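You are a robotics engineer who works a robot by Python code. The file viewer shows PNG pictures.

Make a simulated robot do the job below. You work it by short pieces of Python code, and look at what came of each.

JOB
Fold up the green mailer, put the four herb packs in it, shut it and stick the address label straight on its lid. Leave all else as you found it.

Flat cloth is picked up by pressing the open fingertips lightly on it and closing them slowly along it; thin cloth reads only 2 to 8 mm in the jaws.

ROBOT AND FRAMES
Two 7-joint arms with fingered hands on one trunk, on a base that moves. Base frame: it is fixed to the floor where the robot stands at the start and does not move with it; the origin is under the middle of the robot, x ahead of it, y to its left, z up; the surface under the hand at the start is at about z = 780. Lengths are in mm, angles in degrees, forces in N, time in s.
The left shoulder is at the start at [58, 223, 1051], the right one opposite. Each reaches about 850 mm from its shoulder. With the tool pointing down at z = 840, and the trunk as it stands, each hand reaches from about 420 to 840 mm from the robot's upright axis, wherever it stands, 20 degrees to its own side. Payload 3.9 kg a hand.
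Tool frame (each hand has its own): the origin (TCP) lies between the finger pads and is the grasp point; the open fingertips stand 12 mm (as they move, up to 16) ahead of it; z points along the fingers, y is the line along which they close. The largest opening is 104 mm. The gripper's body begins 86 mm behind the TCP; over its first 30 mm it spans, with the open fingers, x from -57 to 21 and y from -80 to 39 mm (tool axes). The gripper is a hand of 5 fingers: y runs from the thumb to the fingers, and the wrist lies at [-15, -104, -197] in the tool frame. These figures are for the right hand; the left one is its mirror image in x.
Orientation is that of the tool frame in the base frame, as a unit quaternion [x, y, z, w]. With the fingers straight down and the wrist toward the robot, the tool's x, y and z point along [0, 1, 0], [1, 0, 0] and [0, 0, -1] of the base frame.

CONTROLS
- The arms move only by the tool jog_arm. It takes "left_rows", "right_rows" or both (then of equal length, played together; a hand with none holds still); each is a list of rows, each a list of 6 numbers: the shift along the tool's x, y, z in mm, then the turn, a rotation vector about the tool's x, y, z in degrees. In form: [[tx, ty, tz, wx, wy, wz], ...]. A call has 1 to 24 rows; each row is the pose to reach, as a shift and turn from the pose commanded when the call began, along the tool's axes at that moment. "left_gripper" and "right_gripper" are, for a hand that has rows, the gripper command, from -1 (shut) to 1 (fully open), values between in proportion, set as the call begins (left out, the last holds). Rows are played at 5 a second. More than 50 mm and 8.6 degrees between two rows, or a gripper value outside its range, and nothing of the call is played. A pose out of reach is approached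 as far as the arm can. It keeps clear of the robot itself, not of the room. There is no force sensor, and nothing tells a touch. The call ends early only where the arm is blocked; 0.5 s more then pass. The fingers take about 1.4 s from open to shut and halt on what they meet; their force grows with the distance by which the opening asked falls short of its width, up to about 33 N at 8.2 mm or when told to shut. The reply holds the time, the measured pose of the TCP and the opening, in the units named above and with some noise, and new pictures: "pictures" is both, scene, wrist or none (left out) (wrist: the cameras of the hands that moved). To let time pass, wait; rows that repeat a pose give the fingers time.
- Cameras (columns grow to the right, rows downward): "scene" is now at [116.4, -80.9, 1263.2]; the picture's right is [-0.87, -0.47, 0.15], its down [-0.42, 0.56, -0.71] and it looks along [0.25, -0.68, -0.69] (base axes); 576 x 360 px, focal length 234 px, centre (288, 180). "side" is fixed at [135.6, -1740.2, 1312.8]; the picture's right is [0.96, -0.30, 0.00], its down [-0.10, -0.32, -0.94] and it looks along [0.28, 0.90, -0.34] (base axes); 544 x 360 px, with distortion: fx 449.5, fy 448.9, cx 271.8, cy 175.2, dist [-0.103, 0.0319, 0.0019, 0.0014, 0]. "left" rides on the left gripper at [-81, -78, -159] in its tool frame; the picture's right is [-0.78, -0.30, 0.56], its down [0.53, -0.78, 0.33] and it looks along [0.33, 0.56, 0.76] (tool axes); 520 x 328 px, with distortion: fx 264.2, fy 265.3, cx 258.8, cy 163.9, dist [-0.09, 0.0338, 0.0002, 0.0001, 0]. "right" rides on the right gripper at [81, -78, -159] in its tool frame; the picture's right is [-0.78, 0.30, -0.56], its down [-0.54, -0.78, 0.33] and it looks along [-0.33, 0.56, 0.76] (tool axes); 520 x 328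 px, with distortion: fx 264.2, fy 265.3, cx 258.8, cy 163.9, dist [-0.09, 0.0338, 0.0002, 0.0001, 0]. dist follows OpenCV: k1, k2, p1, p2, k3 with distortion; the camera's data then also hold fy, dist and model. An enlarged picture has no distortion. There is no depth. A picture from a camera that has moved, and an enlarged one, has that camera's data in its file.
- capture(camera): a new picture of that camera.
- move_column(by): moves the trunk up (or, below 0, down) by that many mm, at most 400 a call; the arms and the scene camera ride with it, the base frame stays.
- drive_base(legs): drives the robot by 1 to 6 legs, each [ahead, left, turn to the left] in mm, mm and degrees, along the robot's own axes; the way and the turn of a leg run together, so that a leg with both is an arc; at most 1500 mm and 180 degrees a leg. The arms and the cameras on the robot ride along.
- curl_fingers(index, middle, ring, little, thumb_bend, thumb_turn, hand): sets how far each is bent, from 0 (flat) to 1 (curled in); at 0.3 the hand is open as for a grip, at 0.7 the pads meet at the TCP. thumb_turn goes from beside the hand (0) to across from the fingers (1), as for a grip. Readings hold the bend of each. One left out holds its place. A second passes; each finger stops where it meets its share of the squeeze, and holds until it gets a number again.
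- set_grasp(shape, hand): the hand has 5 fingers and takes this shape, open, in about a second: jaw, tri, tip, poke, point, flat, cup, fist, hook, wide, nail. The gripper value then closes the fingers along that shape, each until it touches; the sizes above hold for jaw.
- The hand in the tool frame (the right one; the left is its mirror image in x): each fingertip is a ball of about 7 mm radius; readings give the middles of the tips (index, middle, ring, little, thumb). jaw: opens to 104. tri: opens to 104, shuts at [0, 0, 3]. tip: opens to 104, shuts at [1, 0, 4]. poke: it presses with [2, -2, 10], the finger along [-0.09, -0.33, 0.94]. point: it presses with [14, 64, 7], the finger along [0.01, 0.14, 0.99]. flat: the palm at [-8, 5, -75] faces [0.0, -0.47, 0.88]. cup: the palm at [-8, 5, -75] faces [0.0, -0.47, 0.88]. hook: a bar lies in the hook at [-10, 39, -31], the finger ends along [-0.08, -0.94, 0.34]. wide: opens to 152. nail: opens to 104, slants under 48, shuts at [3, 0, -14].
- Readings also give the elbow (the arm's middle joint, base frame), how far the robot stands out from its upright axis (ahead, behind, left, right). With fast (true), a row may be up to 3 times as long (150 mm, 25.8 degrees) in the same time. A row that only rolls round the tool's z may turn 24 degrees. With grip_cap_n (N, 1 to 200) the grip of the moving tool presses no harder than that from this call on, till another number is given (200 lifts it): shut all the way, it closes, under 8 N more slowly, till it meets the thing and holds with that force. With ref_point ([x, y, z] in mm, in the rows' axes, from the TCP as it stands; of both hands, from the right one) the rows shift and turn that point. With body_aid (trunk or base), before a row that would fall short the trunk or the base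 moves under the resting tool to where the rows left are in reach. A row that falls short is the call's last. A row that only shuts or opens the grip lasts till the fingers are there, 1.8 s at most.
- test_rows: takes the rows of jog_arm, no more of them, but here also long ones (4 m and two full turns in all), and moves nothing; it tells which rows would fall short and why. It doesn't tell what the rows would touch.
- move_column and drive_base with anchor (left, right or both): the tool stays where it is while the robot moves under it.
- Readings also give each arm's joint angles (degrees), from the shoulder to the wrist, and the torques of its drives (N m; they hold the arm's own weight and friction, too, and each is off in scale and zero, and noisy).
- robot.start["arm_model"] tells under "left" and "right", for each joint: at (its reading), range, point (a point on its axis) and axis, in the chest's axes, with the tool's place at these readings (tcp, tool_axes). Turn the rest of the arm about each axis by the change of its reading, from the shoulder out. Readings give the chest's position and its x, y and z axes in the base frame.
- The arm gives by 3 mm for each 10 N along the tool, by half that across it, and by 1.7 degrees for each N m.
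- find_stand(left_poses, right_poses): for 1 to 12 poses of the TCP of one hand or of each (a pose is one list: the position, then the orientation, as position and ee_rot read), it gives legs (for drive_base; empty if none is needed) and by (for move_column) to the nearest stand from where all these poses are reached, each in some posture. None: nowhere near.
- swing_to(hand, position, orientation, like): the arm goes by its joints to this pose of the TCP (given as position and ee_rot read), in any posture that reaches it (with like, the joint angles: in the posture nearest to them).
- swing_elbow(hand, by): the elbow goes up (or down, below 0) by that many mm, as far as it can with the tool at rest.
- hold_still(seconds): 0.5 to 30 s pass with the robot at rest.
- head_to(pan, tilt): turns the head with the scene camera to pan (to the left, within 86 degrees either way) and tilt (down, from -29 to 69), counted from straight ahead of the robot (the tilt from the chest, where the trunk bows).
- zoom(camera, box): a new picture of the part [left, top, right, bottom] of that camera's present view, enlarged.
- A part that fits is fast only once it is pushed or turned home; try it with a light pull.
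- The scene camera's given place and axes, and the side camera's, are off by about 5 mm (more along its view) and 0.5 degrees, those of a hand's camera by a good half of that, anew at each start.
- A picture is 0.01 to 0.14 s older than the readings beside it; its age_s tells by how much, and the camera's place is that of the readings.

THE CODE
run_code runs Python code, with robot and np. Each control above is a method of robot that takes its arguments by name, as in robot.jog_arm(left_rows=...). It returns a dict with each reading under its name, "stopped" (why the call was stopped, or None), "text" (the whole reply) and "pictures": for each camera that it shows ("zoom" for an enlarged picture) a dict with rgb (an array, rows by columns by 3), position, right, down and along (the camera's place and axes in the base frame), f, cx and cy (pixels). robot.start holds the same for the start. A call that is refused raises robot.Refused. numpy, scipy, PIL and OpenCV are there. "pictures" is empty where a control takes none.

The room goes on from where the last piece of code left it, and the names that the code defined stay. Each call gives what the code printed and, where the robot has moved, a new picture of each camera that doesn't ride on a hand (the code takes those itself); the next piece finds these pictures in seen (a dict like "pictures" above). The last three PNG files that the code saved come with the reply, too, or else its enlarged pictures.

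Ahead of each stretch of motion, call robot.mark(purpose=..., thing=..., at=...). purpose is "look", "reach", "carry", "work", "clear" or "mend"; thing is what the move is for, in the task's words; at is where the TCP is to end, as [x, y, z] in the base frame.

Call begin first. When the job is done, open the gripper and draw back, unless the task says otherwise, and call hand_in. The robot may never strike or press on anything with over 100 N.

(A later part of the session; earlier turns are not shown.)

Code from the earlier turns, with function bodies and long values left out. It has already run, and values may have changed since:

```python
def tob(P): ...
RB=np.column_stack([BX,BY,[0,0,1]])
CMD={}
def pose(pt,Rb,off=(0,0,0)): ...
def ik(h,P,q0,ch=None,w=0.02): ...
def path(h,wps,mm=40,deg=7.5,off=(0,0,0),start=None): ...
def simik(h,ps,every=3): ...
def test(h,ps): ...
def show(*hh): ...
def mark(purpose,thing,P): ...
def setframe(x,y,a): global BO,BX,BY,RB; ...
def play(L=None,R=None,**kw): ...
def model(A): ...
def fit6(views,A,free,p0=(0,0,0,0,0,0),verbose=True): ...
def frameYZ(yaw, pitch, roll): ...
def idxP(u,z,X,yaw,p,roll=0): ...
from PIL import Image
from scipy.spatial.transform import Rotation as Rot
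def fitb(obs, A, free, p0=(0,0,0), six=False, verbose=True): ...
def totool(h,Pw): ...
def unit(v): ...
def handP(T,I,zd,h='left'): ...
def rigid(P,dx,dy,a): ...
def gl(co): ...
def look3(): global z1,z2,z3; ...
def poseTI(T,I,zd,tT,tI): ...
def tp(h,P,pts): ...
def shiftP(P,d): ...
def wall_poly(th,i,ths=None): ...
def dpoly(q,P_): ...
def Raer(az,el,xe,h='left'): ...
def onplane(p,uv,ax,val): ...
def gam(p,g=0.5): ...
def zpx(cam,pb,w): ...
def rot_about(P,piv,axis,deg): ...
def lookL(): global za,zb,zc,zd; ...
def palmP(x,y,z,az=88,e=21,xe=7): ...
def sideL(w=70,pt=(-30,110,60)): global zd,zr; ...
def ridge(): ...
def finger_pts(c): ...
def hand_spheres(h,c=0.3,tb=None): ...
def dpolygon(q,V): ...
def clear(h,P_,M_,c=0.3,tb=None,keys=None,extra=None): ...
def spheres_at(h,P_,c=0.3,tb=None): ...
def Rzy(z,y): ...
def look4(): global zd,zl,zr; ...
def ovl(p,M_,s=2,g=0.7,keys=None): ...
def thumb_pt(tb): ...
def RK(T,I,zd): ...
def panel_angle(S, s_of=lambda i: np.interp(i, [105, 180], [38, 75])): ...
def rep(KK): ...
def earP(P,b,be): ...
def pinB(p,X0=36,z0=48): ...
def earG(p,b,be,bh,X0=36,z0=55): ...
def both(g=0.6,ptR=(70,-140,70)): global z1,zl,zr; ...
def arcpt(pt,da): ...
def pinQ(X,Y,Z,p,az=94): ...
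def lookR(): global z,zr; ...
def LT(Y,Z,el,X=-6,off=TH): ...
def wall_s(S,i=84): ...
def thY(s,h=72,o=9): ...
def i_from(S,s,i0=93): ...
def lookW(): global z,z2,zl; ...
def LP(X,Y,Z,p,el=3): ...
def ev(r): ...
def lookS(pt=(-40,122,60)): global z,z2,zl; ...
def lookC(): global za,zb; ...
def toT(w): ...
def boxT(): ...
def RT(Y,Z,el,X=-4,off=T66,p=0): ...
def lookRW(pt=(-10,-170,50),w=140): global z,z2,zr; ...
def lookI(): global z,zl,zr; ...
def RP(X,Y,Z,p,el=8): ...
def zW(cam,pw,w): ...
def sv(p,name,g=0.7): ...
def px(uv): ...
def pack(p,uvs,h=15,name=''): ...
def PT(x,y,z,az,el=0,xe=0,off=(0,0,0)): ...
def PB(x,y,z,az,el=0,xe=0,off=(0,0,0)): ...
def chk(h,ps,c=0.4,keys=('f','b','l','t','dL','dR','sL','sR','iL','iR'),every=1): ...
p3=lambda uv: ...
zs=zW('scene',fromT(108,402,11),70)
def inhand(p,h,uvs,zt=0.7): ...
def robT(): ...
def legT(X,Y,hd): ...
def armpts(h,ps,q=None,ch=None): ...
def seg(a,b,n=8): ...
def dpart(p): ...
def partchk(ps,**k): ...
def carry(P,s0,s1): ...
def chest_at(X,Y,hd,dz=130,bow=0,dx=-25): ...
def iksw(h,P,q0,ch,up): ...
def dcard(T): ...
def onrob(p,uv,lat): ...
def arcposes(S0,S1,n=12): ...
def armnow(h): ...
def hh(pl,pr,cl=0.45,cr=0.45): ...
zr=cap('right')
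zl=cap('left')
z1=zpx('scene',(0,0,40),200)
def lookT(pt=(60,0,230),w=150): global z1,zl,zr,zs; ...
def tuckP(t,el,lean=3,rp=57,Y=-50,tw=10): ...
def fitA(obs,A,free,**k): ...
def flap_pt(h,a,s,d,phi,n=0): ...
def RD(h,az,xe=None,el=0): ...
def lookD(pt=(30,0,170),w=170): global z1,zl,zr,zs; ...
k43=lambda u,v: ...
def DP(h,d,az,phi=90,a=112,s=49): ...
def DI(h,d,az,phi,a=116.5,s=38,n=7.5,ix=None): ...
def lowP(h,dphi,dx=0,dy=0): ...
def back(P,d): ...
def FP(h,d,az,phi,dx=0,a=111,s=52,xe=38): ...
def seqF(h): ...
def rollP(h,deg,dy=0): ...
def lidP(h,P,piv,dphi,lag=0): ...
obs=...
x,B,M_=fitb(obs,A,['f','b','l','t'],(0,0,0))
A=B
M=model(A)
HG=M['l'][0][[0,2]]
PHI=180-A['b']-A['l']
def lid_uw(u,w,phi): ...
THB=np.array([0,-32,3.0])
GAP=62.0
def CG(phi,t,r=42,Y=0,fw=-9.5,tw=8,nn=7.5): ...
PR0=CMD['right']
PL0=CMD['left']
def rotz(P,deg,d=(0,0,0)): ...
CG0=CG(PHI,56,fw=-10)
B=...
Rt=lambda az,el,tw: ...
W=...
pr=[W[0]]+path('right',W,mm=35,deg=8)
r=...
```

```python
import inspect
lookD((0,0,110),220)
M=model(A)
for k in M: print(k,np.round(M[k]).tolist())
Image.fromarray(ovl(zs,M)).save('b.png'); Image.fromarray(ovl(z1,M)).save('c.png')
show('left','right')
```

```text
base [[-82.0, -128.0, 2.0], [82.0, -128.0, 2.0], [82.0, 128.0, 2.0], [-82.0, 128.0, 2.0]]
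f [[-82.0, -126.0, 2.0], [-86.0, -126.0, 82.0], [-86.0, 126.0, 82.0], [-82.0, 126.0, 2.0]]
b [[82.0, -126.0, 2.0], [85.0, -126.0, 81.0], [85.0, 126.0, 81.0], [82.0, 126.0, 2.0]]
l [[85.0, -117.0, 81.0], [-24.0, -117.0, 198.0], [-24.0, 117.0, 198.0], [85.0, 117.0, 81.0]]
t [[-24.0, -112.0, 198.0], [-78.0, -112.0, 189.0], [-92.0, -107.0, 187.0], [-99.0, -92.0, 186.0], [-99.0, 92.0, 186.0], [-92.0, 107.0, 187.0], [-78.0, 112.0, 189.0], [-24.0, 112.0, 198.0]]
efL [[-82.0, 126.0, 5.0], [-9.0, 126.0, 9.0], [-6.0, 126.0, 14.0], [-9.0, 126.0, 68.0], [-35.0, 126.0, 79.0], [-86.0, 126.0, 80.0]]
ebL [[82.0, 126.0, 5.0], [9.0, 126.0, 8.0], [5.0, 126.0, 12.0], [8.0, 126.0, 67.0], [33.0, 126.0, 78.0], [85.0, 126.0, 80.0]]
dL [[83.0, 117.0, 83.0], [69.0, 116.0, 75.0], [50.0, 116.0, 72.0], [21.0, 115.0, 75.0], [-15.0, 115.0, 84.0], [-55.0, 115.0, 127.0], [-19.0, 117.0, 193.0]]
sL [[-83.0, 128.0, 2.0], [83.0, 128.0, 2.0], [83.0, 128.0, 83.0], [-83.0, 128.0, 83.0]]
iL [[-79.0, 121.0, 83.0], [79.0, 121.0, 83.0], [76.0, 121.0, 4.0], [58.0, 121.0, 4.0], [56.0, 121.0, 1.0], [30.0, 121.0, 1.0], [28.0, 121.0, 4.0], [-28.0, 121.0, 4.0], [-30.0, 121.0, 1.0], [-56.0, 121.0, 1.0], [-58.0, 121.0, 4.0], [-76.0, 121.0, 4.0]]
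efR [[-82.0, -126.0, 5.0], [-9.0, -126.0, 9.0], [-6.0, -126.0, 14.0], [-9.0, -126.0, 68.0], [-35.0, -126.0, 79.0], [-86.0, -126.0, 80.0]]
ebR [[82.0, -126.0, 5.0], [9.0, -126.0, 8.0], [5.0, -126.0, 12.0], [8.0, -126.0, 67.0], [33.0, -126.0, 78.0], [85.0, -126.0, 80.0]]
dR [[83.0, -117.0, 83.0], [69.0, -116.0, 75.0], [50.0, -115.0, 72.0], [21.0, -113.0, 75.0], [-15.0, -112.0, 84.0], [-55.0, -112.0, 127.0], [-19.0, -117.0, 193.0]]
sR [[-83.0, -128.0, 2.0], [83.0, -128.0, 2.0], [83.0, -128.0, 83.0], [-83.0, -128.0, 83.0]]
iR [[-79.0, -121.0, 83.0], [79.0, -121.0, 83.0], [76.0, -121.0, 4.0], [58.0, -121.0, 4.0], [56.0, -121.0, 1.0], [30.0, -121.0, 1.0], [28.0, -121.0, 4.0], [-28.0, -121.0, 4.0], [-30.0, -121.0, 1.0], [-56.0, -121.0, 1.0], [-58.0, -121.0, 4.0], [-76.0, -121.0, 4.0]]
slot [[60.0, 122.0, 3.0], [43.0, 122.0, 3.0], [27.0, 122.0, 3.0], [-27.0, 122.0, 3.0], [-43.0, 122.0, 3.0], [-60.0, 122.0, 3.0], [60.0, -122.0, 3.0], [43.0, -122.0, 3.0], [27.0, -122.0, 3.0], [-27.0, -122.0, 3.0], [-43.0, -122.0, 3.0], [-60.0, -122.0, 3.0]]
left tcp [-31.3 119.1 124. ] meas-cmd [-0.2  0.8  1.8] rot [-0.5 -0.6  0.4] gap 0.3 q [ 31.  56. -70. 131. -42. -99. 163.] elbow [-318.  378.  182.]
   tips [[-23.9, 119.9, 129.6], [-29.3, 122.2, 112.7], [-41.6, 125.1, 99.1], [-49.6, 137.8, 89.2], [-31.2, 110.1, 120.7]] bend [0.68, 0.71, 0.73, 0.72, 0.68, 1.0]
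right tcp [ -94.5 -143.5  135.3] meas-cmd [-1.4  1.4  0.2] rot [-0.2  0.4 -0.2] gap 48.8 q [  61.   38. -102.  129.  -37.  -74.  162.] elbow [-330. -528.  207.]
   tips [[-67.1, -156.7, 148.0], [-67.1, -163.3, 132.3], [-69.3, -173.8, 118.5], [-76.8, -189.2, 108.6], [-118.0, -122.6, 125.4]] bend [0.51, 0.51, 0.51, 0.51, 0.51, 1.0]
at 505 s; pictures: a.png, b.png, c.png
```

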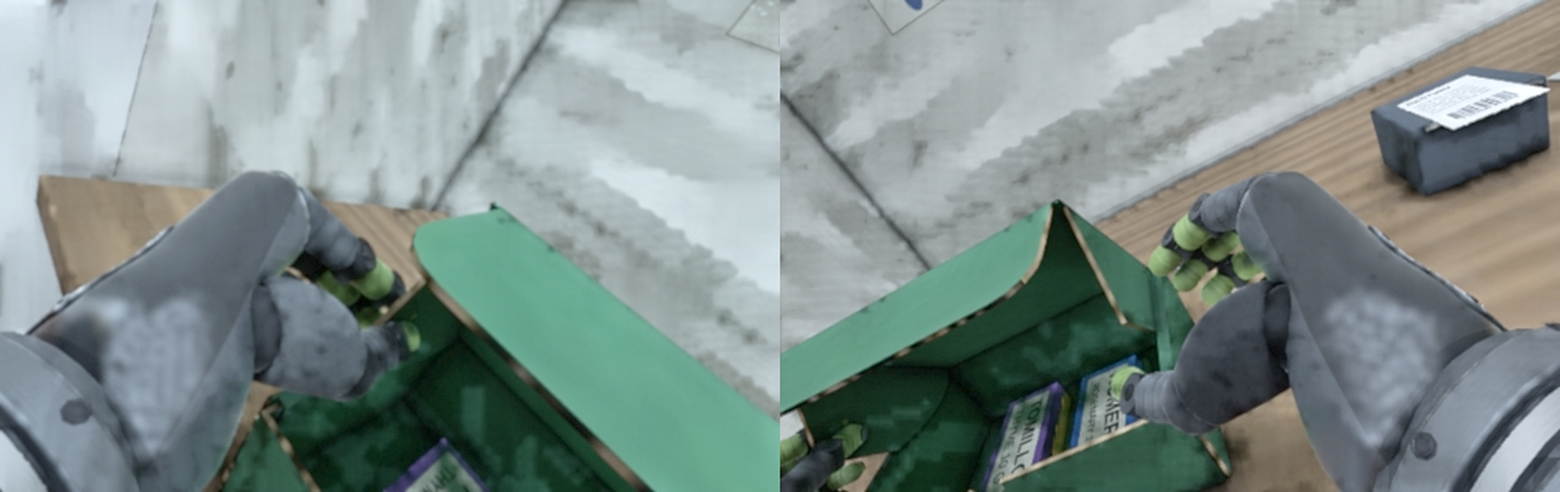

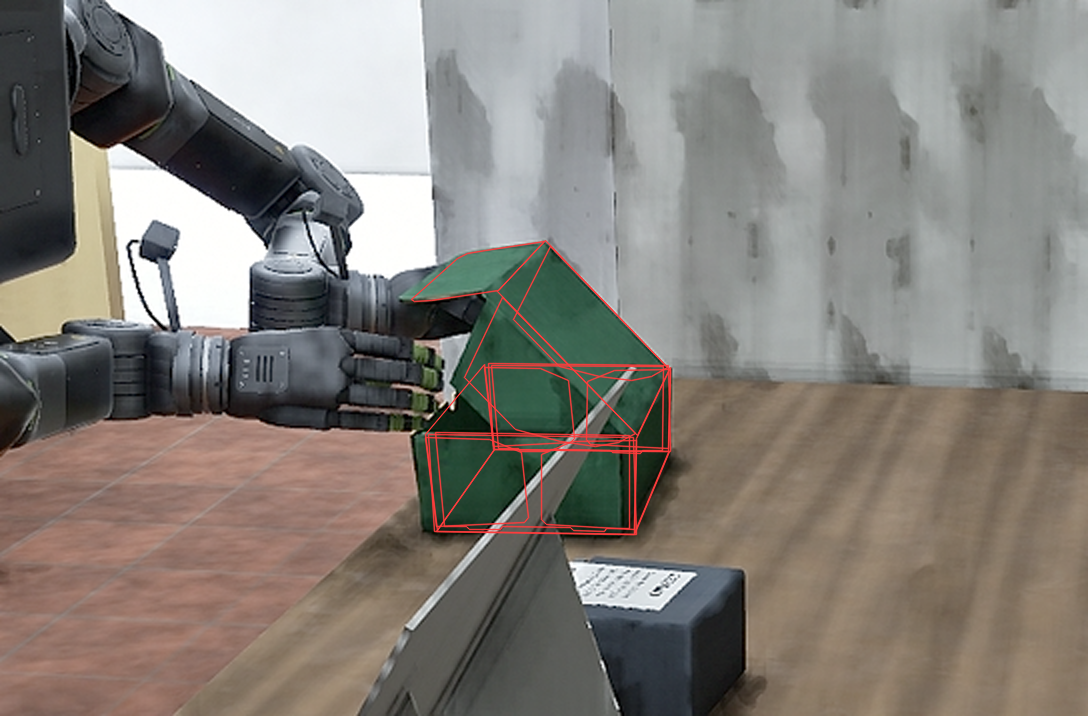

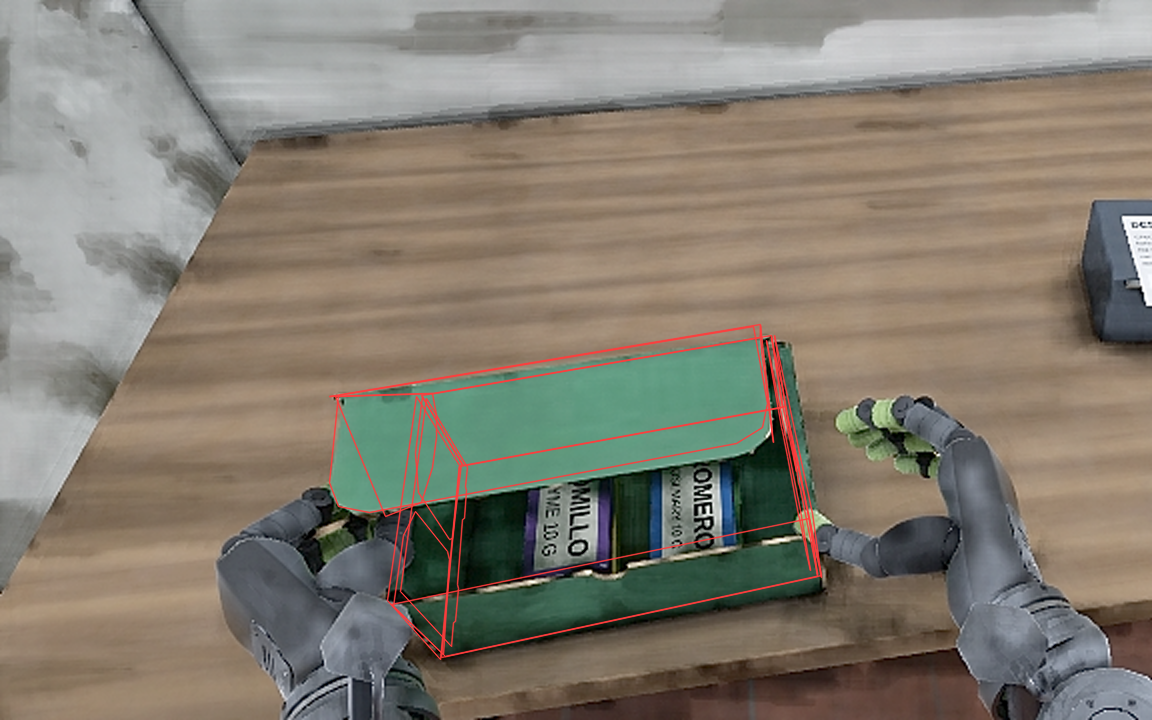

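```python
obs=[(z1,'l',1,(770,338)),(z1,'l',2,(335,398)),(z1,'f',3,(443,657)),(z1,'sR',0,(827,590)),
(zs,'sR',0,(421,531)),(zs,'sR',1,(623,535)),(zs,'sR',2,(623,433)),(zs,'sR',3,(412,433)),(zs,'l',2,(547,241)),(zs,'b',2,(670,367)),(zs,'l',1,(487,295)),(zs,'t',3,(400,302))]
x,B,M2=fitb(obs,A,['l','t'])
Image.fromarray(ovl(zs,M2,keys=['l','t','f','sR','b','dR'])).save('b.png'); Image.fromarray(ovl(z1,M2,keys=['l','t','f','sR','b','dR'])).save('c.png')
Image.fromarray(np.hstack([ovl(zl,M2,keys=['l','t','f','dL','iL']),ovl(zr,M2,keys=['l','t','f','dR','iR'])])).save('a.png')
```

```text
pose [-4.7 -3.3 -2.3] {'l': np.float64(45.8), 't': np.float64(57.0)}
res [[-1.9, -0.9], [-0.2, -0.4], [1.5, -0.9], [-2.5, -0.6], [1.1, -0.2], [-0.4, 0.8], [-2.9, 4.7], [3.4, 1.0], [-2.9, 0.6], [-0.5, 1.6], [-3.0, -1.9], [0.2, -0.0]]
at 505 s; pictures: b.png, c.png
```

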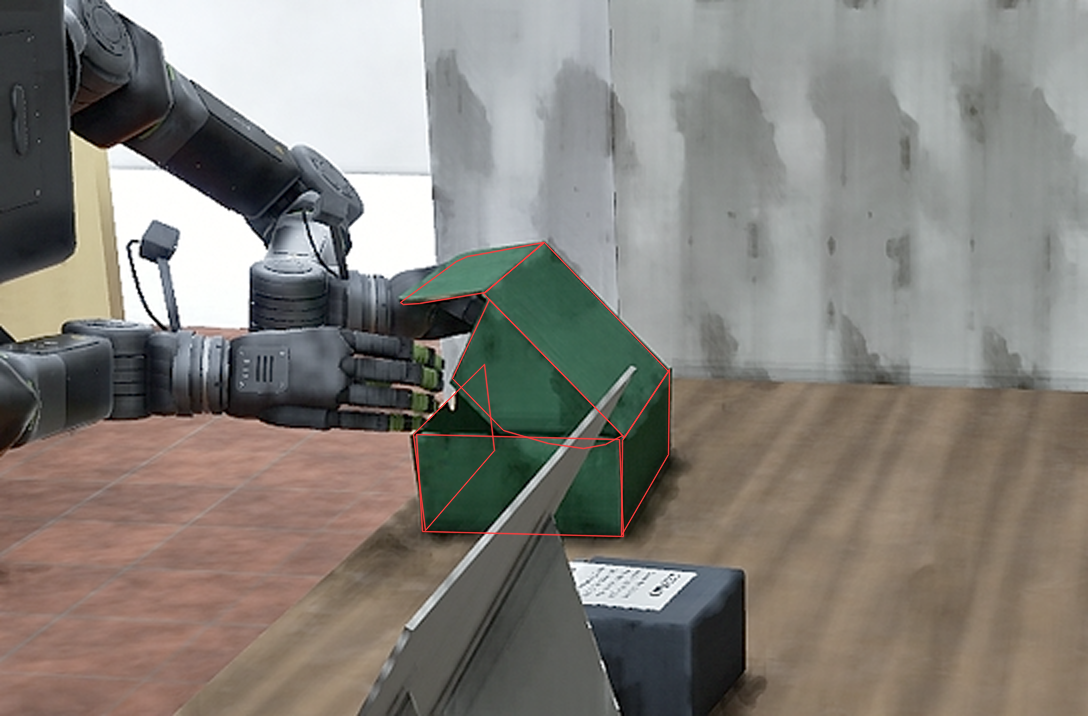

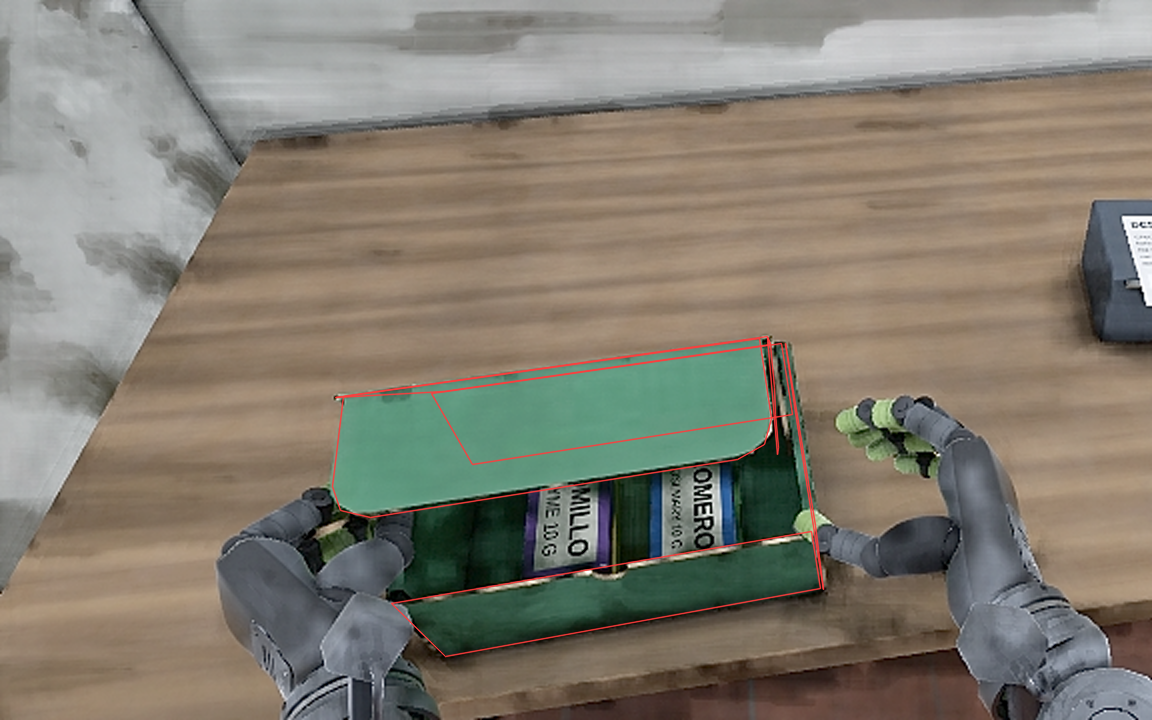

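```python
setframe(*x[:3]); A=B; M=model(A); HG=M['l'][0][[0,2]]; PHI=180-A['b']-A['l']; print(PHI,HG,boxT(),robT(),GAP,THB)
show('left','right')
CG0=CG(PHI,A['t'],fw=-10)
wps=[pose((-88,-172,185),Rt(0,38,30)),pose((-60,-95,240),Rt(0,18,12)),shiftP(CG0,(0,-10,24)),CG0]
pr=path('right',wps,30,7)
for p in pr: print(np.round(tob(p[0])),clear('right',p,M,0.51))
test('right',pr)
print(simik('right',pr,3))
```

```text
46.575839196710405 [84.84660389 81.42997086] (array([-93.3,  56.7,   0. ]), np.float64(3.3)) (np.float64(-590.9), np.float64(-75.9), np.float64(-3.7)) 62.0 [  0. -32.   3.]
left tcp [-31.6 121.3 124. ] meas-cmd [-0.2  0.8  1.8] rot [-0.5 -0.6  0.4] gap 0.3 q [ 31.  56. -70. 131. -42. -99. 163.] elbow [-329.  368.  182.]
   tips [[-24.2, 122.4, 129.6], [-29.7, 124.5, 112.7], [-42.0, 126.8, 99.1], [-50.6, 139.2, 89.2], [-31.1, 112.3, 120.7]] bend [0.68, 0.71, 0.73, 0.72, 0.68, 1.0]
right tcp [ -84.1 -143.7  135.3] meas-cmd [-1.4  1.3  0.2] rot [-0.2  0.4 -0.2] gap 48.8 q [  61.   38. -102.  129.  -37.  -74.  162.] elbow [-304. -537.  207.]
   tips [[-56.2, -155.7, 148.0], [-55.9, -162.4, 132.3], [-57.6, -173.0, 118.5], [-64.4, -188.6, 108.6], [-108.4, -123.8, 125.4]] bend [0.51, 0.51, 0.51, 0.51, 0.51, 1.0]
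[ -83. -149.  142.] {'Z': (112, 23)}
[ -84. -153.  149.] {'Z': (125, 23)}
[ -85. -157.  156.] {'Z': (133, 24)}
[ -86. -160.  164.] {'Z': (138, 24)}
[ -86. -164.  171.] {'Z': (144, 24)}
[ -87. -168.  178.] {'Z': (149, 24)}
[ -88. -172.  185.] {'Z': (156, 24)}
[ -81. -153.  199.] {'Z': (172, 24)}
[ -74. -133.  212.] {'Z': (188, 24)}
[ -67. -114.  226.] {'Z': (204, 24)}
[-60. -95. 240.] {'Z': (220, 24)}
[-54. -74. 235.] {'Z': (218, 24)}
[-47. -53. 231.] {'Z': (217, 24)}
[-41. -32. 226.] {'Z': (214, 11)}
[-35. -10. 221.] {'Z': (206, 11)}
[-35.  -0. 197.] {'l': (2, 11), 't': (-1, 24), 'Z': (182, 11)}
right every row is in reach
right fingertips at the last pose, as now bent (base frame): [[457.0, 71.0, 972.0], [450.0, 55.0, 970.0], [444.0, 39.0, 971.0], [440.0, 23.0, 981.0], [395.0, 90.0, 977.0]]
0 [  64.   40. -103.  130.  -35.  -72.  157.] 0.0 elbow [-304. -545.  225.] wrist [-282. -248.  168.]
3 [  75.   44. -107.  135.  -28.  -67.  141.] 0.0 elbow [-299. -564.  274.] wrist [-276. -269.  207.]
6 [  88.   47. -111.  138.  -18.  -63.  124.] 0.0 elbow [-297. -575.  327.] wrist [-271. -284.  249.]
9 [ 105.   26. -101.  130.   30.  -77.  112.] 0.0 elbow [-224. -483.  412.] wrist [-235. -186.  356.]
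12 [107.  11. -94. 108.  57. -78. 100.] 0.0 elbow [-196. -403.  434.] wrist [-174. -102.  408.]
15 [103.  -0. -93.  90.  67. -77.  91.] 0.0 elbow [-182. -340.  412.] wrist [-126.  -43.  398.]
None
at 505 s; pictures: scene, side
```

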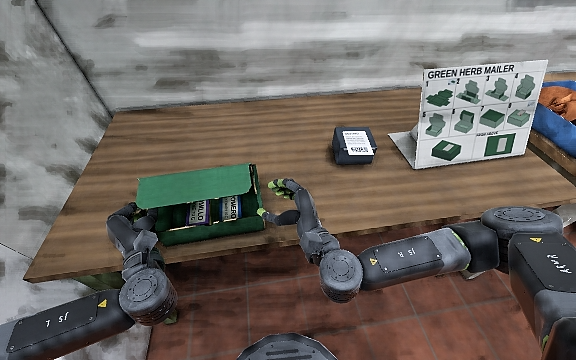

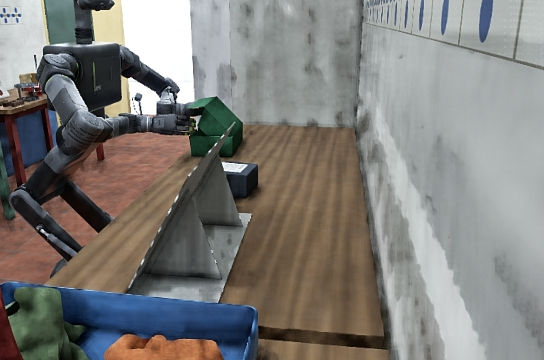

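```python
print(hh([CMD['left']],pr,0.7,0.51))
mark('reach','mailer lid and tuck',CG0)
r=play(R=pr)
show('left','right')
lookD((0,0,130),200)
```

```text
[192, 194, 194, 195, 195, 197, 198, 171, 150, 136, 130, 125, 116, 108, 102, 96]
left tcp [-33.2 121.7 123.2] meas-cmd [-1.9  1.2  1. ] rot [-0.5 -0.4  0.3] gap 0.3 q [ 31.  56. -70. 132. -42. -99. 163.] elbow [-327.  369.  180.]
   tips [[-25.8, 122.8, 128.8], [-31.4, 124.9, 111.9], [-43.8, 127.2, 98.3], [-52.4, 139.7, 88.5], [-32.8, 112.7, 119.9]] bend [0.68, 0.71, 0.73, 0.72, 0.69, 1.0]
right tcp [-33.4   2.4 196.8] meas-cmd [ 1.6  2.8 -0.6] rot [0.2 0.1 0.1] gap 49.3 q [101.  -1. -91.  89.  65. -79.  89.] elbow [-182. -337.  398.]
   tips [[-1.6, 9.2, 191.5], [-1.9, -7.6, 188.8], [-1.0, -25.0, 190.7], [0.3, -41.9, 200.7], [-66.3, 2.3, 196.0]] bend [0.51, 0.51, 0.51, 0.51, 0.51, 1.0]
at 509 s; pictures: scene, side, a.png, b.png, c.png
```

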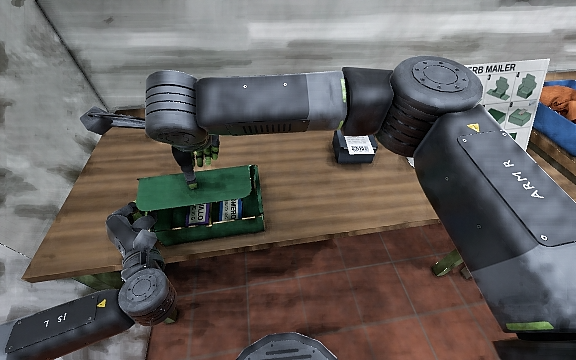

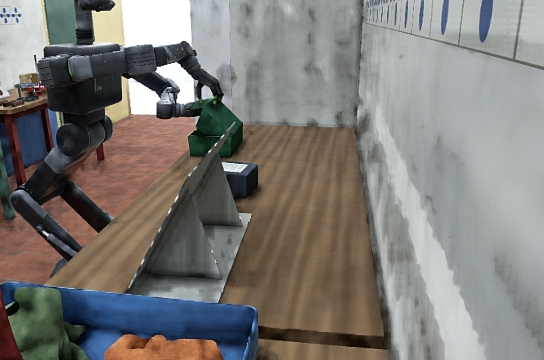

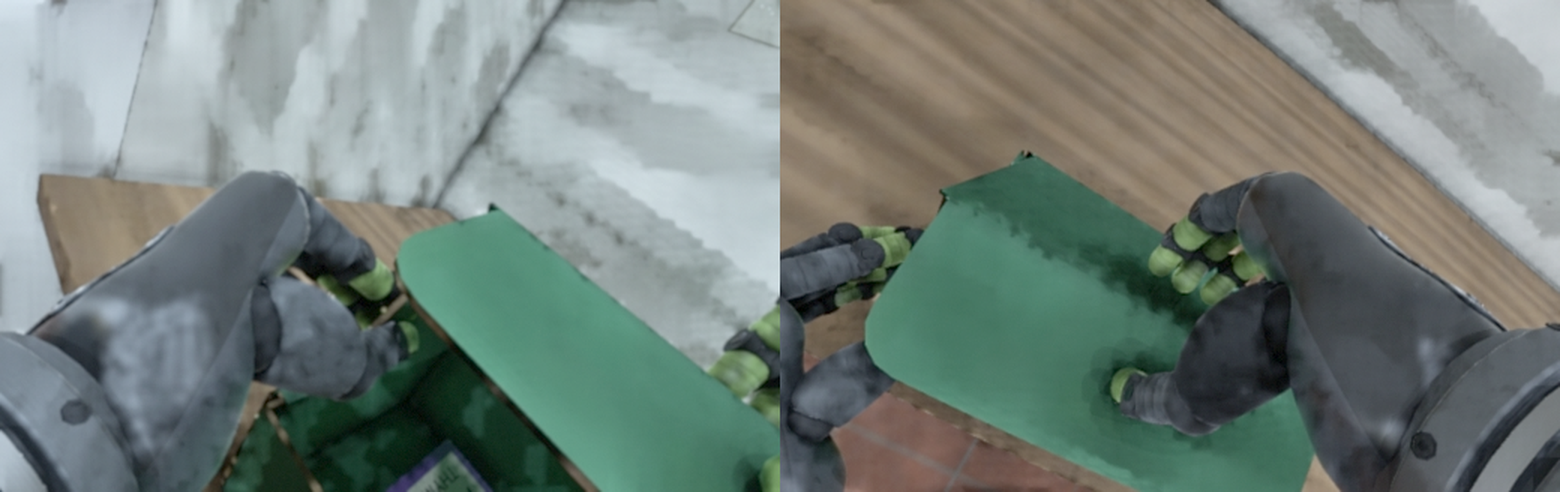

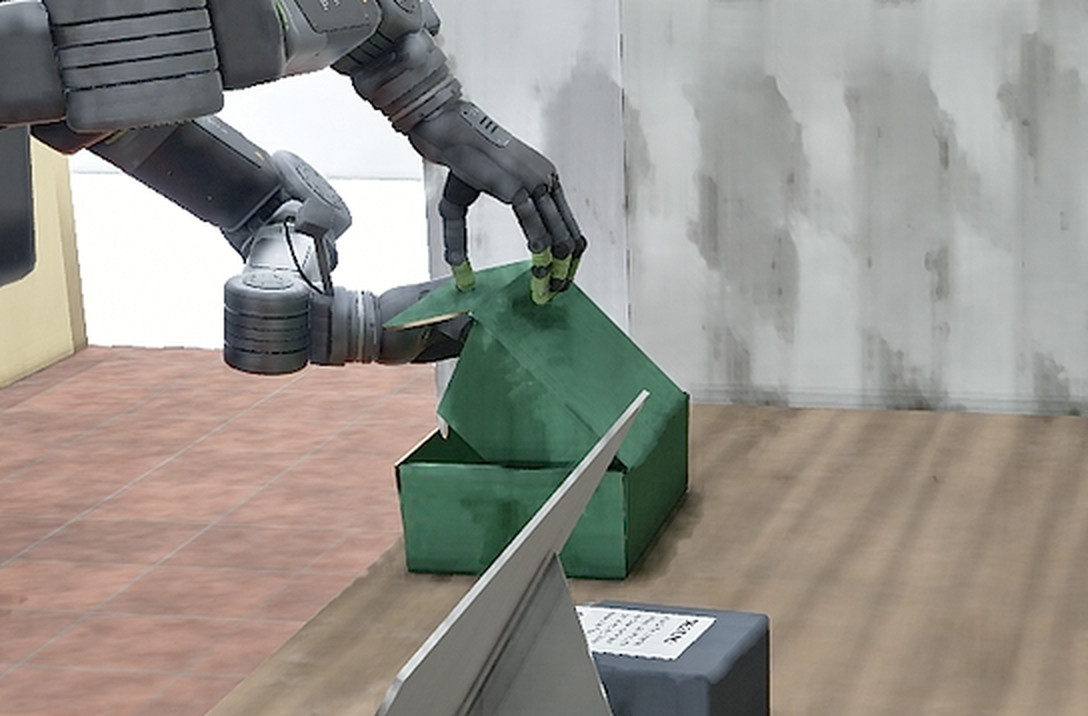

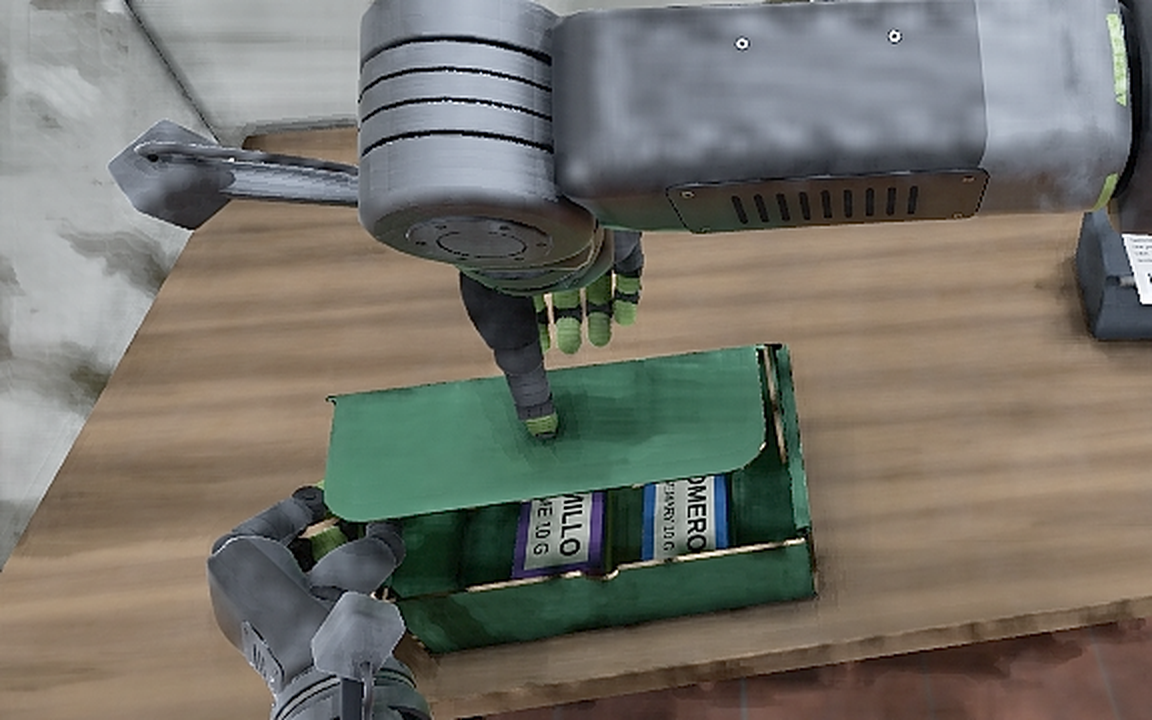

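```python
obs=[(z1,'l',1,(762,346)),(z1,'l',2,(329,398)),(z1,'f',3,(435,656)),(z1,'sR',0,(817,597)),(z1,'sR',2,(790,345)),
(zs,'sR',0,(408,571)),(zs,'sR',1,(626,578)),(zs,'sR',2,(624,469)),(zs,'sR',3,(398,463)),(zs,'b',2,(689,394)),(zs,'l',1,(470,311)),(zs,'t',3,(384,326)),
(zr,'l',2,k43(943-780,193)),(zl,'l',2,k43(494,206))]
x,B,M2=fitb(obs,A,['l','t'])
Image.fromarray(ovl(zs,M2,keys=['l','t','f','sR','b','dR'])).save('b.png'); Image.fromarray(ovl(z1,M2,keys=['l','t','f','sR','b','dR'])).save('c.png')
Image.fromarray(np.hstack([ovl(zl,M2,keys=['l','t','f','dL','iL']),ovl(zr,M2,keys=['l','t','f','dR','iR'])])).save('a.png')
```

```text
pose [-2.7 -1.7 -1.6] {'l': np.float64(46.8), 't': np.float64(58.5)}
res [[1.0, -0.6], [-0.4, -0.1], [0.5, -2.5], [0.1, -1.4], [-4.4, -0.3], [-1.2, -0.0], [-0.6, 0.5], [-1.7, 1.9], [1.1, 1.4], [-2.2, 0.4], [0.3, 1.0], [-1.3, 0.3], [0.4, -1.3], [-1.9, -1.1]]
at 509 s; pictures: b.png, c.png
```

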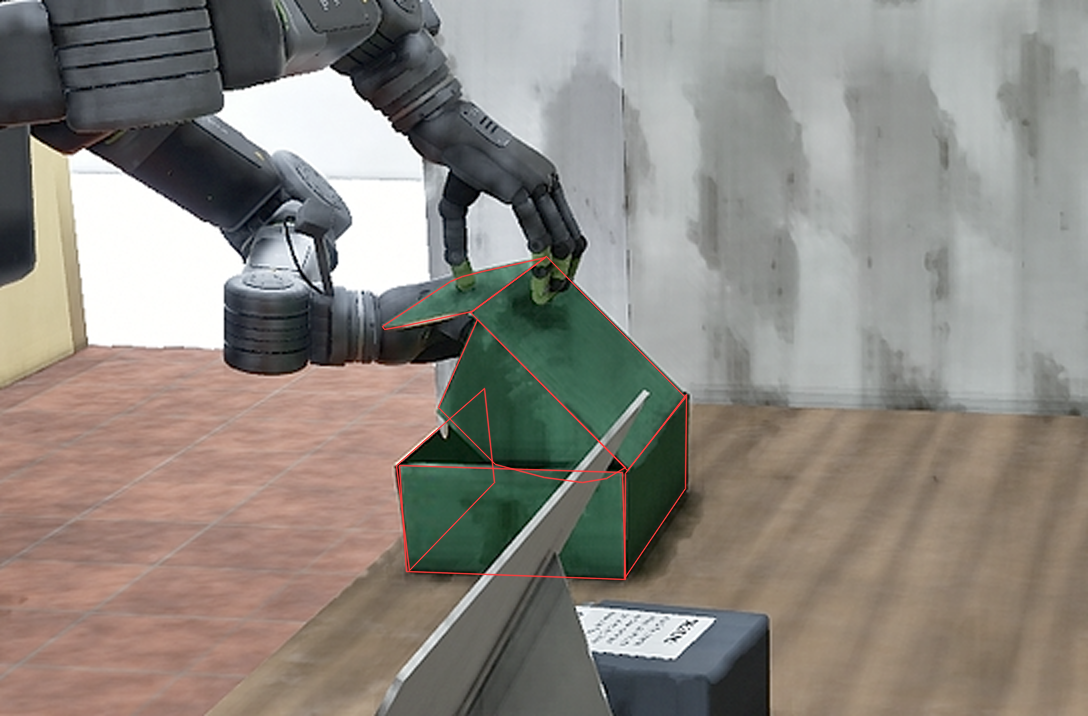

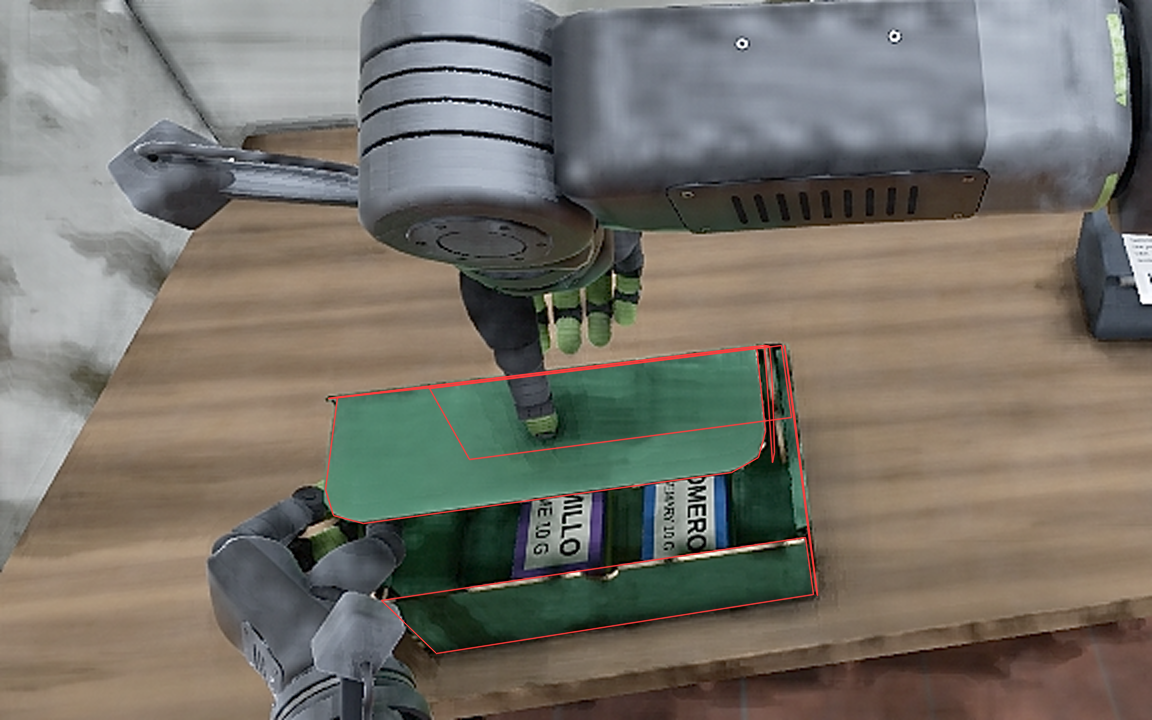

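```python
setframe(*x[:3]); A=B; A['dR']=89; M=model(A); HG=M['l'][0][[0,2]]; PHI=180-A['b']-A['l']; print(PHI,HG,boxT())
show('left')
Rl=RB.T@CMD['left'][1]; print(np.round(Rl,2), tob(CMD['left'][0]))
P0=CMD['left']
print(clear('left',P0,M,0.51))
for sg in (1,-1):
    w=[shiftP(P0,(0,4,0)),rotz(P0,sg*14,(-22,10,0)),rotz(P0,sg*32,(-62,35,6))]
    for p in path('left',w,12,5): print(sg,np.round(tob(p[0])),clear('left',p,M,0.51))
```

```text
45.56220315457043 [84.84660389 81.42997086] (array([-95.9,  54.9,   0. ]), np.float64(1.7))
left tcp [-34.  122.5 123.2] meas-cmd [-1.9  1.2  1. ] rot [-0.5 -0.4  0.3] gap 0.3 q [ 31.  56. -70. 132. -42. -99. 163.] elbow [-335.  362.  180.]
   tips [[-26.6, 123.8, 128.8], [-32.2, 125.7, 111.9], [-44.7, 127.7, 98.3], [-53.6, 139.9, 88.5], [-33.3, 113.5, 119.9]] bend [0.68, 0.71, 0.73, 0.72, 0.69, 1.0]
[[-0.23  0.29  0.93]
 [ 0.33  0.92 -0.21]
 [-0.92  0.25 -0.31]] [-32.06225531 121.30791237 122.20665455]
{'Z': (87, 23)}
1 [-32. 125. 122.] {'dL': (11, 24), 'Z': (87, 23)}
1 [-39. 127. 122.] {'dL': (9, 24), 'Z': (87, 23)}
1 [-47. 129. 122.] {'dL': (8, 24), 'Z': (87, 23)}
1 [-54. 131. 122.] {'dL': (7, 24), 'Z': (87, 23)}
1 [-64. 138. 124.] {'dL': (4, 24), 'Z': (88, 23)}
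1 [-74. 144. 125.] {'dL': (6, 24), 'Z': (90, 23)}
1 [-84. 150. 127.] {'dL': (12, 24), 'Z': (91, 23)}
1 [-94. 156. 128.] {'Z': (93, 23)}
-1 [-32. 125. 122.] {'dL': (11, 24), 'Z': (87, 23)}
-1 [-39. 127. 122.] {'dL': (8, 24), 'Z': (87, 23)}
-1 [-47. 129. 122.] {'dL': (8, 24), 'Z': (87, 23)}
-1 [-54. 131. 122.] {'dL': (10, 24), 'Z': (87, 23)}
-1 [-64. 138. 124.] {'Z': (88, 23)}
-1 [-74. 144. 125.] {'Z': (90, 23)}
-1 [-84. 150. 127.] {'Z': (91, 23)}
-1 [-94. 156. 128.] {'Z': (93, 23)}
at 509 s; pictures: none, as the robot has not moved
```

```python
BR=PB(99,42,62,-93,0,0)
def lb(P,off): return np.round(tob(P[0]+P[1]@np.array(off,float)),1)
print('index',lb(BR,(-6,59,3)),'thumb',lb(BR,(0,-60,2)),'cam',lb(BR,(-81,-78,-159)),'wrist',lb(BR,(15,-104,-197)))
wl=[shiftP(P0,(0,4,0)),rotz(P0,-14,(-22,10,0)),rotz(P0,-32,(-62,35,6)),pose((-85,185,170),Rt(0,38,-30)),pose((-10,200,185),Rt(-25,18,-10)),pose((95,165,165),Rt(-60,8,0)),pose((125,85,120),Rt(-85,2,0)),shiftP(BR,(14,3,14)),BR]
pl=path('left',wl[:3],20,6)+path('left',wl[3:],40,7.5,start=wl[2])
print(len(pl))
for p in pl: print(np.round(tob(p[0])),clear('left',p,M,0.51 if tob(p[0])[0]<0 else 0.3))
print(hh(pl,[CMD['right']],0.4,0.51))
o=partchk(pl)
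for q,e,T in o[::3]: print(q.round(),round(e,1),np.round(T[3]),np.round(T[5]))
test('left',pl);
```

```text
index [ 89.9 -16.6  59. ] thumb [102.1 101.9  60. ] cam [ 22.2 124.1 221. ] wrist [119.4 145.1 259. ]
31
[-32. 125. 122.] {'dL': (11, 24), 'Z': (87, 23)}
[-39. 127. 122.] {'dL': (8, 24), 'Z': (87, 23)}
[-47. 129. 122.] {'dL': (8, 24), 'Z': (87, 23)}
[-54. 131. 122.] {'dL': (10, 24), 'Z': (87, 23)}
[-67. 140. 124.] {'Z': (89, 23)}
[-81. 148. 126.] {'Z': (91, 23)}
[-94. 156. 128.] {'Z': (93, 23)}
[-93. 160. 134.] {'Z': (104, 23)}
[-91. 165. 140.] {'Z': (115, 23)}
[-90. 169. 146.] {'Z': (122, 24)}
[-89. 173. 152.] {'Z': (126, 24)}
[-88. 177. 158.] {'Z': (131, 24)}
[-86. 181. 164.] {'Z': (135, 24)}
[-85. 185. 170.] {'Z': (141, 24)}
[-70. 188. 173.] {'Z': (145, 24)}
[-55. 191. 176.] {'Z': (150, 24)}
[-40. 194. 179.] {'Z': (155, 24)}
[-25. 197. 182.] {'Z': (160, 24)}
[-10. 200. 185.] {'Z': (165, 24)}
[ 11. 193. 181.] {'Z': (155, 24)}
[ 32. 186. 177.] {'Z': (152, 24)}
[ 53. 179. 173.] {'Z': (150, 24)}
[ 74. 172. 169.] {'Z': (149, 24)}
[ 95. 165. 165.] {'Z': (147, 24)}
[102. 145. 154.] {'Z': (137, 24)}
[110. 125. 142.] {'Z': (128, 24)}
[117. 105. 131.] {'Z': (118, 24)}
[125.  85. 120.] {'Z': (108, 24)}
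[119.  65.  98.] {'Z': (87, 24)}
[113.  45.  76.] {'b': (10, 5), 'l': (12, 5), 'Z': (66, 5)}
[99. 42. 62.] {'b': (-4, 4), 'l': (-3, 4), 'Z': (52, 5)}
[98, 104, 109, 112, 122, 133, 147, 152, 157, 162, 165, 164, 163, 162, 157, 151, 135, 121, 109, 107, 107, 110, 117, 127, 127, 117, 112, 106, 91, 84, 77]
[(141, 0), (137, 0), (137, 0), (143, 0), (186, 0), (220, 0), (233, 0), (221, 0), (211, 0), (201, 0), (192, 0), (184, 0), (175, 0), (168, 0), (152, 0), (136, 0), (123, 0), (111, 0), (100, 0), (92, 0), (86, 0), (85, 0), (92, 0), (112, 0), (136, 0), (168, 0), (187, 14), (205, 29), (214, 37), (214, 49), (214, 47)]
[ 31.  57. -70. 132. -41. -99. 162.] 0.0 [-440.  408.  182.] [-347.  122.  143.]
[ 27.  71. -72. 136. -45. -82. 172.] 0.0 [-478.  451.  239.] [-376.  182.  143.]
[-45.  58.  10. 135. -57. -30. 172.] 0.0 [-650.  438.  227.] [-407.  274.  149.]
[-56.  64.  27. 134. -58. -21. 165.] 0.0 [-643.  456.  270.] [-393.  309.  181.]
[-66.  66.  44. 133. -53. -10. 149.] 0.0 [-642.  463.  299.] [-378.  336.  220.]
[-66.  74.  57. 127.  77. -12.  18.] 0.0 [-597.  475.  318.] [-322.  357.  276.]
[-62.  89.  63. 114.  98. -32.  -1.] 0.0 [-517.  479.  350.] [-238.  362.  335.]
[-66. 108.  62.  92. 128. -39. -39.] 0.0 [-417.  450.  386.] [-133.  356.  341.]
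[-66. 130.  51.  70. 153. -50. -71.] 0.0 [-325.  382.  418.] [-39. 323. 338.]
[-66. 145.  41.  62. 164. -56. -86.] 28.7 [-276.  313.  435.] [  0. 246. 330.]
[-66. 147.  37.  73. 164. -46. -91.] 46.8 [-272.  304.  436.] [-28. 202. 287.]
left left hand would fall short: row 12, 21, 22, 23, 24 (row 12: joint 1 at its end (1 is at the shoulder); short by 13.0 mm and 5.0 degrees; another posture of the arm reaches the last pose; with body_aid the robot looks for a place from which the rows are in reach)
left fingertips at the last pose, as now bent (base frame): [[554.0, 60.0, 838.0], [571.0, 56.0, 839.0], [588.0, 54.0, 846.0], [598.0, 41.0, 855.0], [566.0, 69.0, 840.0]]
at 509 s; pictures: scene, side
```

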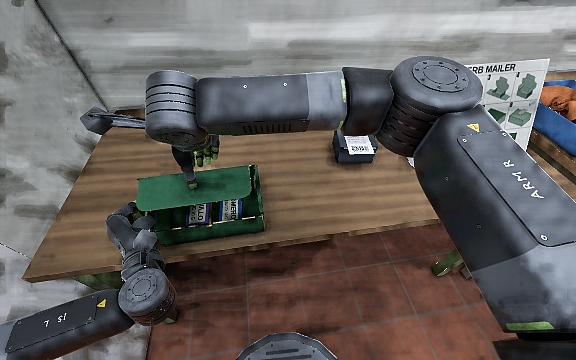

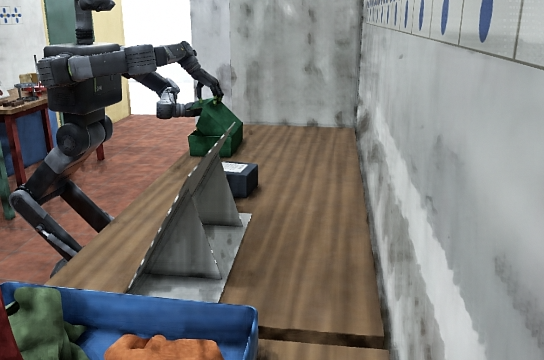

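```python
WO=(15,-104,-197)
print('wrist now',lb(P0,WO))
def tryL(wl,n0=3,verbose=True):
    pl=path('left',wl[:n0],20,6)+path('left',wl[n0:],42,7.8,start=wl[n0-1])
    o=armpts('left',pl)
    for p,(q,e,T) in zip(pl,o):
        c=clear('left',p,M,0.51 if tob(p[0])[0]<-20 else 0.3); c.pop('Z')
        print(np.round(tob(p[0])),'w',np.round(lb(p,WO)),q.round(),round(e),'el',np.round(T[3]),'part',round(min(dpart(a) for a in seg(T[2],T[3])+seg(T[3],T[5]))),c)
    print(hh(pl,[CMD['right']],0.4,0.51)); test('left',pl)
    return pl
wl=[shiftP(P0,(0,4,0)),rotz(P0,-4,(-30,8,0)),rotz(P0,-4,(-50,26,2)),rotz(P0,0,(-45,70,12)),pose((30,225,160),Rt(10,35,-25)),pose((115,185,160),Rt(-35,15,-5)),pose((135,95,125),Rt(-80,3,0)),shiftP(BR,(16,3,14)),BR]
pl=tryL(wl)
```

```text
wrist now [-248.6   71.3  143.3]
[-32. 125. 122.] w [-249.   75.  143.] [ 31.  57. -70. 132. -41. -99. 162.] 0 el [-440.  408.  182.] part 141 {'dL': (11, 24)}
[-47. 127. 122.] w [-265.   85.  143.] [ 29.  59. -72. 134. -43. -98. 164.] 0 el [-450.  418.  191.] part 140 {'dL': (10, 24)}
[-62. 129. 122.] w [-282.   94.  143.] [ 28.  62. -73. 136. -45. -97. 166.] 0 el [-460.  427.  201.] part 141 {'dL': (15, 24)}
[-72. 138. 123.] w [-292.  104.  144.] [ 26.  65. -73. 138. -46. -97. 167.] 0 el [-468.  435.  210.] part 143 {}
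[-82. 147. 124.] w [-302.  112.  145.] [ 25.  67. -74. 139. -47. -97. 169.] 0 el [-476.  442.  220.] part 145 {}
[-80. 169. 129.] w [-298.  127.  150.] [ 25.  71. -73. 139. -44. -97. 171.] 0 el [-481.  451.  237.] part 146 {}
[-77. 191. 134.] w [-294.  141.  155.] [ 17.  73. -63. 139. -43. -95. 172.] 0 el [-497.  457.  246.] part 158 {}
[-64. 196. 137.] w [-283.  162.  161.] [ 19.  78. -63. 138. -41. -87. 169.] 0 el [-500.  465.  271.] part 157 {}
[-50. 200. 141.] w [-271.  183.  168.] [ 20.  82. -62. 137. -40. -79. 167.] 0 el [-504.  471.  294.] part 156 {}
[-37. 204. 144.] w [-258.  203.  177.] [ 22.  85. -61. 135. -39. -71. 164.] 0 el [-508.  475.  315.] part 154 {}
[-24. 208. 147.] w [-243.  223.  188.] [ 24.  88. -60. 133. -38. -62. 160.] 0 el [-512.  477.  332.] part 151 {}
[-10. 212. 150.] w [-226.  241.  199.] [ 26.  91. -58. 130. -36. -53. 156.] 0 el [-516.  478.  345.] part 145 {}
[  3. 217. 154.] w [-208.  258.  212.] [ 27.  92. -56. 127. -34. -44. 150.] 0 el [-518.  479.  353.] part 137 {}
[ 17. 221. 157.] w [-189.  274.  226.] [ 29.  92. -53. 123. -30. -34. 143.] 0 el [-519.  479.  356.] part 127 {}
[ 30. 225. 160.] w [-168.  288.  241.] [ 30.  92. -50. 119. -23. -25. 130.] 0 el [-517.  479.  354.] part 116 {}
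[ 44. 218. 160.] w [-142.  296.  255.] [ 36.  88. -50. 115.   0. -16. 103.] 0 el [-507.  477.  340.] part 106 {}
[ 58. 212. 160.] w [-115.  301.  268.] [ 51.  85. -61. 110.  42. -13.  57.] 0 el [-491.  474.  330.] part 99 {}
[ 72. 205. 160.] w [-86. 304. 282.] [ 57.  81. -62. 104.  77. -19.  18.] 0 el [-470.  468.  320.] part 90 {}
[ 87. 198. 160.] w [-55. 305. 296.] [ 60.  76. -59.  97.  91. -28.  -1.] 0 el [-446.  459.  307.] part 88 {}
[101. 192. 160.] w [-23. 303. 309.] [ 63.  70. -58.  91.  97. -38. -13.] 0 el [-417.  447.  298.] part 88 {}
[115. 185. 160.] w [ 10. 298. 321.] [ 68.  64. -58.  83.  99. -48. -21.] 0 el [-387.  430.  293.] part 95 {}
[118. 170. 154.] w [ 29. 289. 321.] [ 69.  60. -58.  78. 102. -53. -30.] 0 el [-368.  416.  288.] part 103 {}
[122. 155. 148.] w [ 49. 278. 320.] [ 71.  56. -58.  73. 104. -59. -38.] 0 el [-349.  401.  285.] part 117 {}
[125. 140. 142.] w [ 70. 265. 319.] [ 72.  51. -59.  68. 105. -64. -46.] 0 el [-329.  383.  284.] part 135 {}
[128. 125. 137.] w [ 90. 249. 318.] [ 75.  46. -60.  62. 105. -69. -53.] 0 el [-309.  363.  285.] part 155 {}
[132. 110. 131.] w [110. 230. 318.] [ 77.  41. -61.  55. 105. -75. -61.] 0 el [-290.  339.  288.] part 179 {}
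[135.  95. 125.] w [130. 210. 316.] [ 79.  36. -62.  48. 105. -80. -68.] 0 el [-271.  312.  293.] part 206 {}
[125.  70. 100.] w [133. 180. 295.] [ 78.  33. -63.  48. 104. -81. -72.] 0 el [-265.  297.  284.] part 221 {}
[115.  45.  76.] w [135. 148. 273.] [ 77.  29. -65.  47. 103. -81. -77.] 0 el [-259.  279.  275.] part 239 {'b': (12, 5), 'l': (14, 5)}
[99. 42. 62.] w [119. 145. 259.] [ 74.  32. -65.  53. 103. -79. -74.] 0 el [-270.  294.  263.] part 224 {'b': (-4, 4), 'l': (-3, 4)}
[98, 104, 109, 116, 124, 137, 145, 140, 135, 131, 127, 124, 122, 121, 121, 118, 115, 114, 114, 116, 121, 124, 127, 131, 135, 129, 121, 99, 85, 77]
left every row is in reach
left fingertips at the last pose, as now bent (base frame): [[554.0, 60.0, 838.0], [571.0, 56.0, 839.0], [588.0, 54.0, 846.0], [598.0, 41.0, 855.0], [566.0, 69.0, 840.0]]
at 509 s; pictures: scene, side
```

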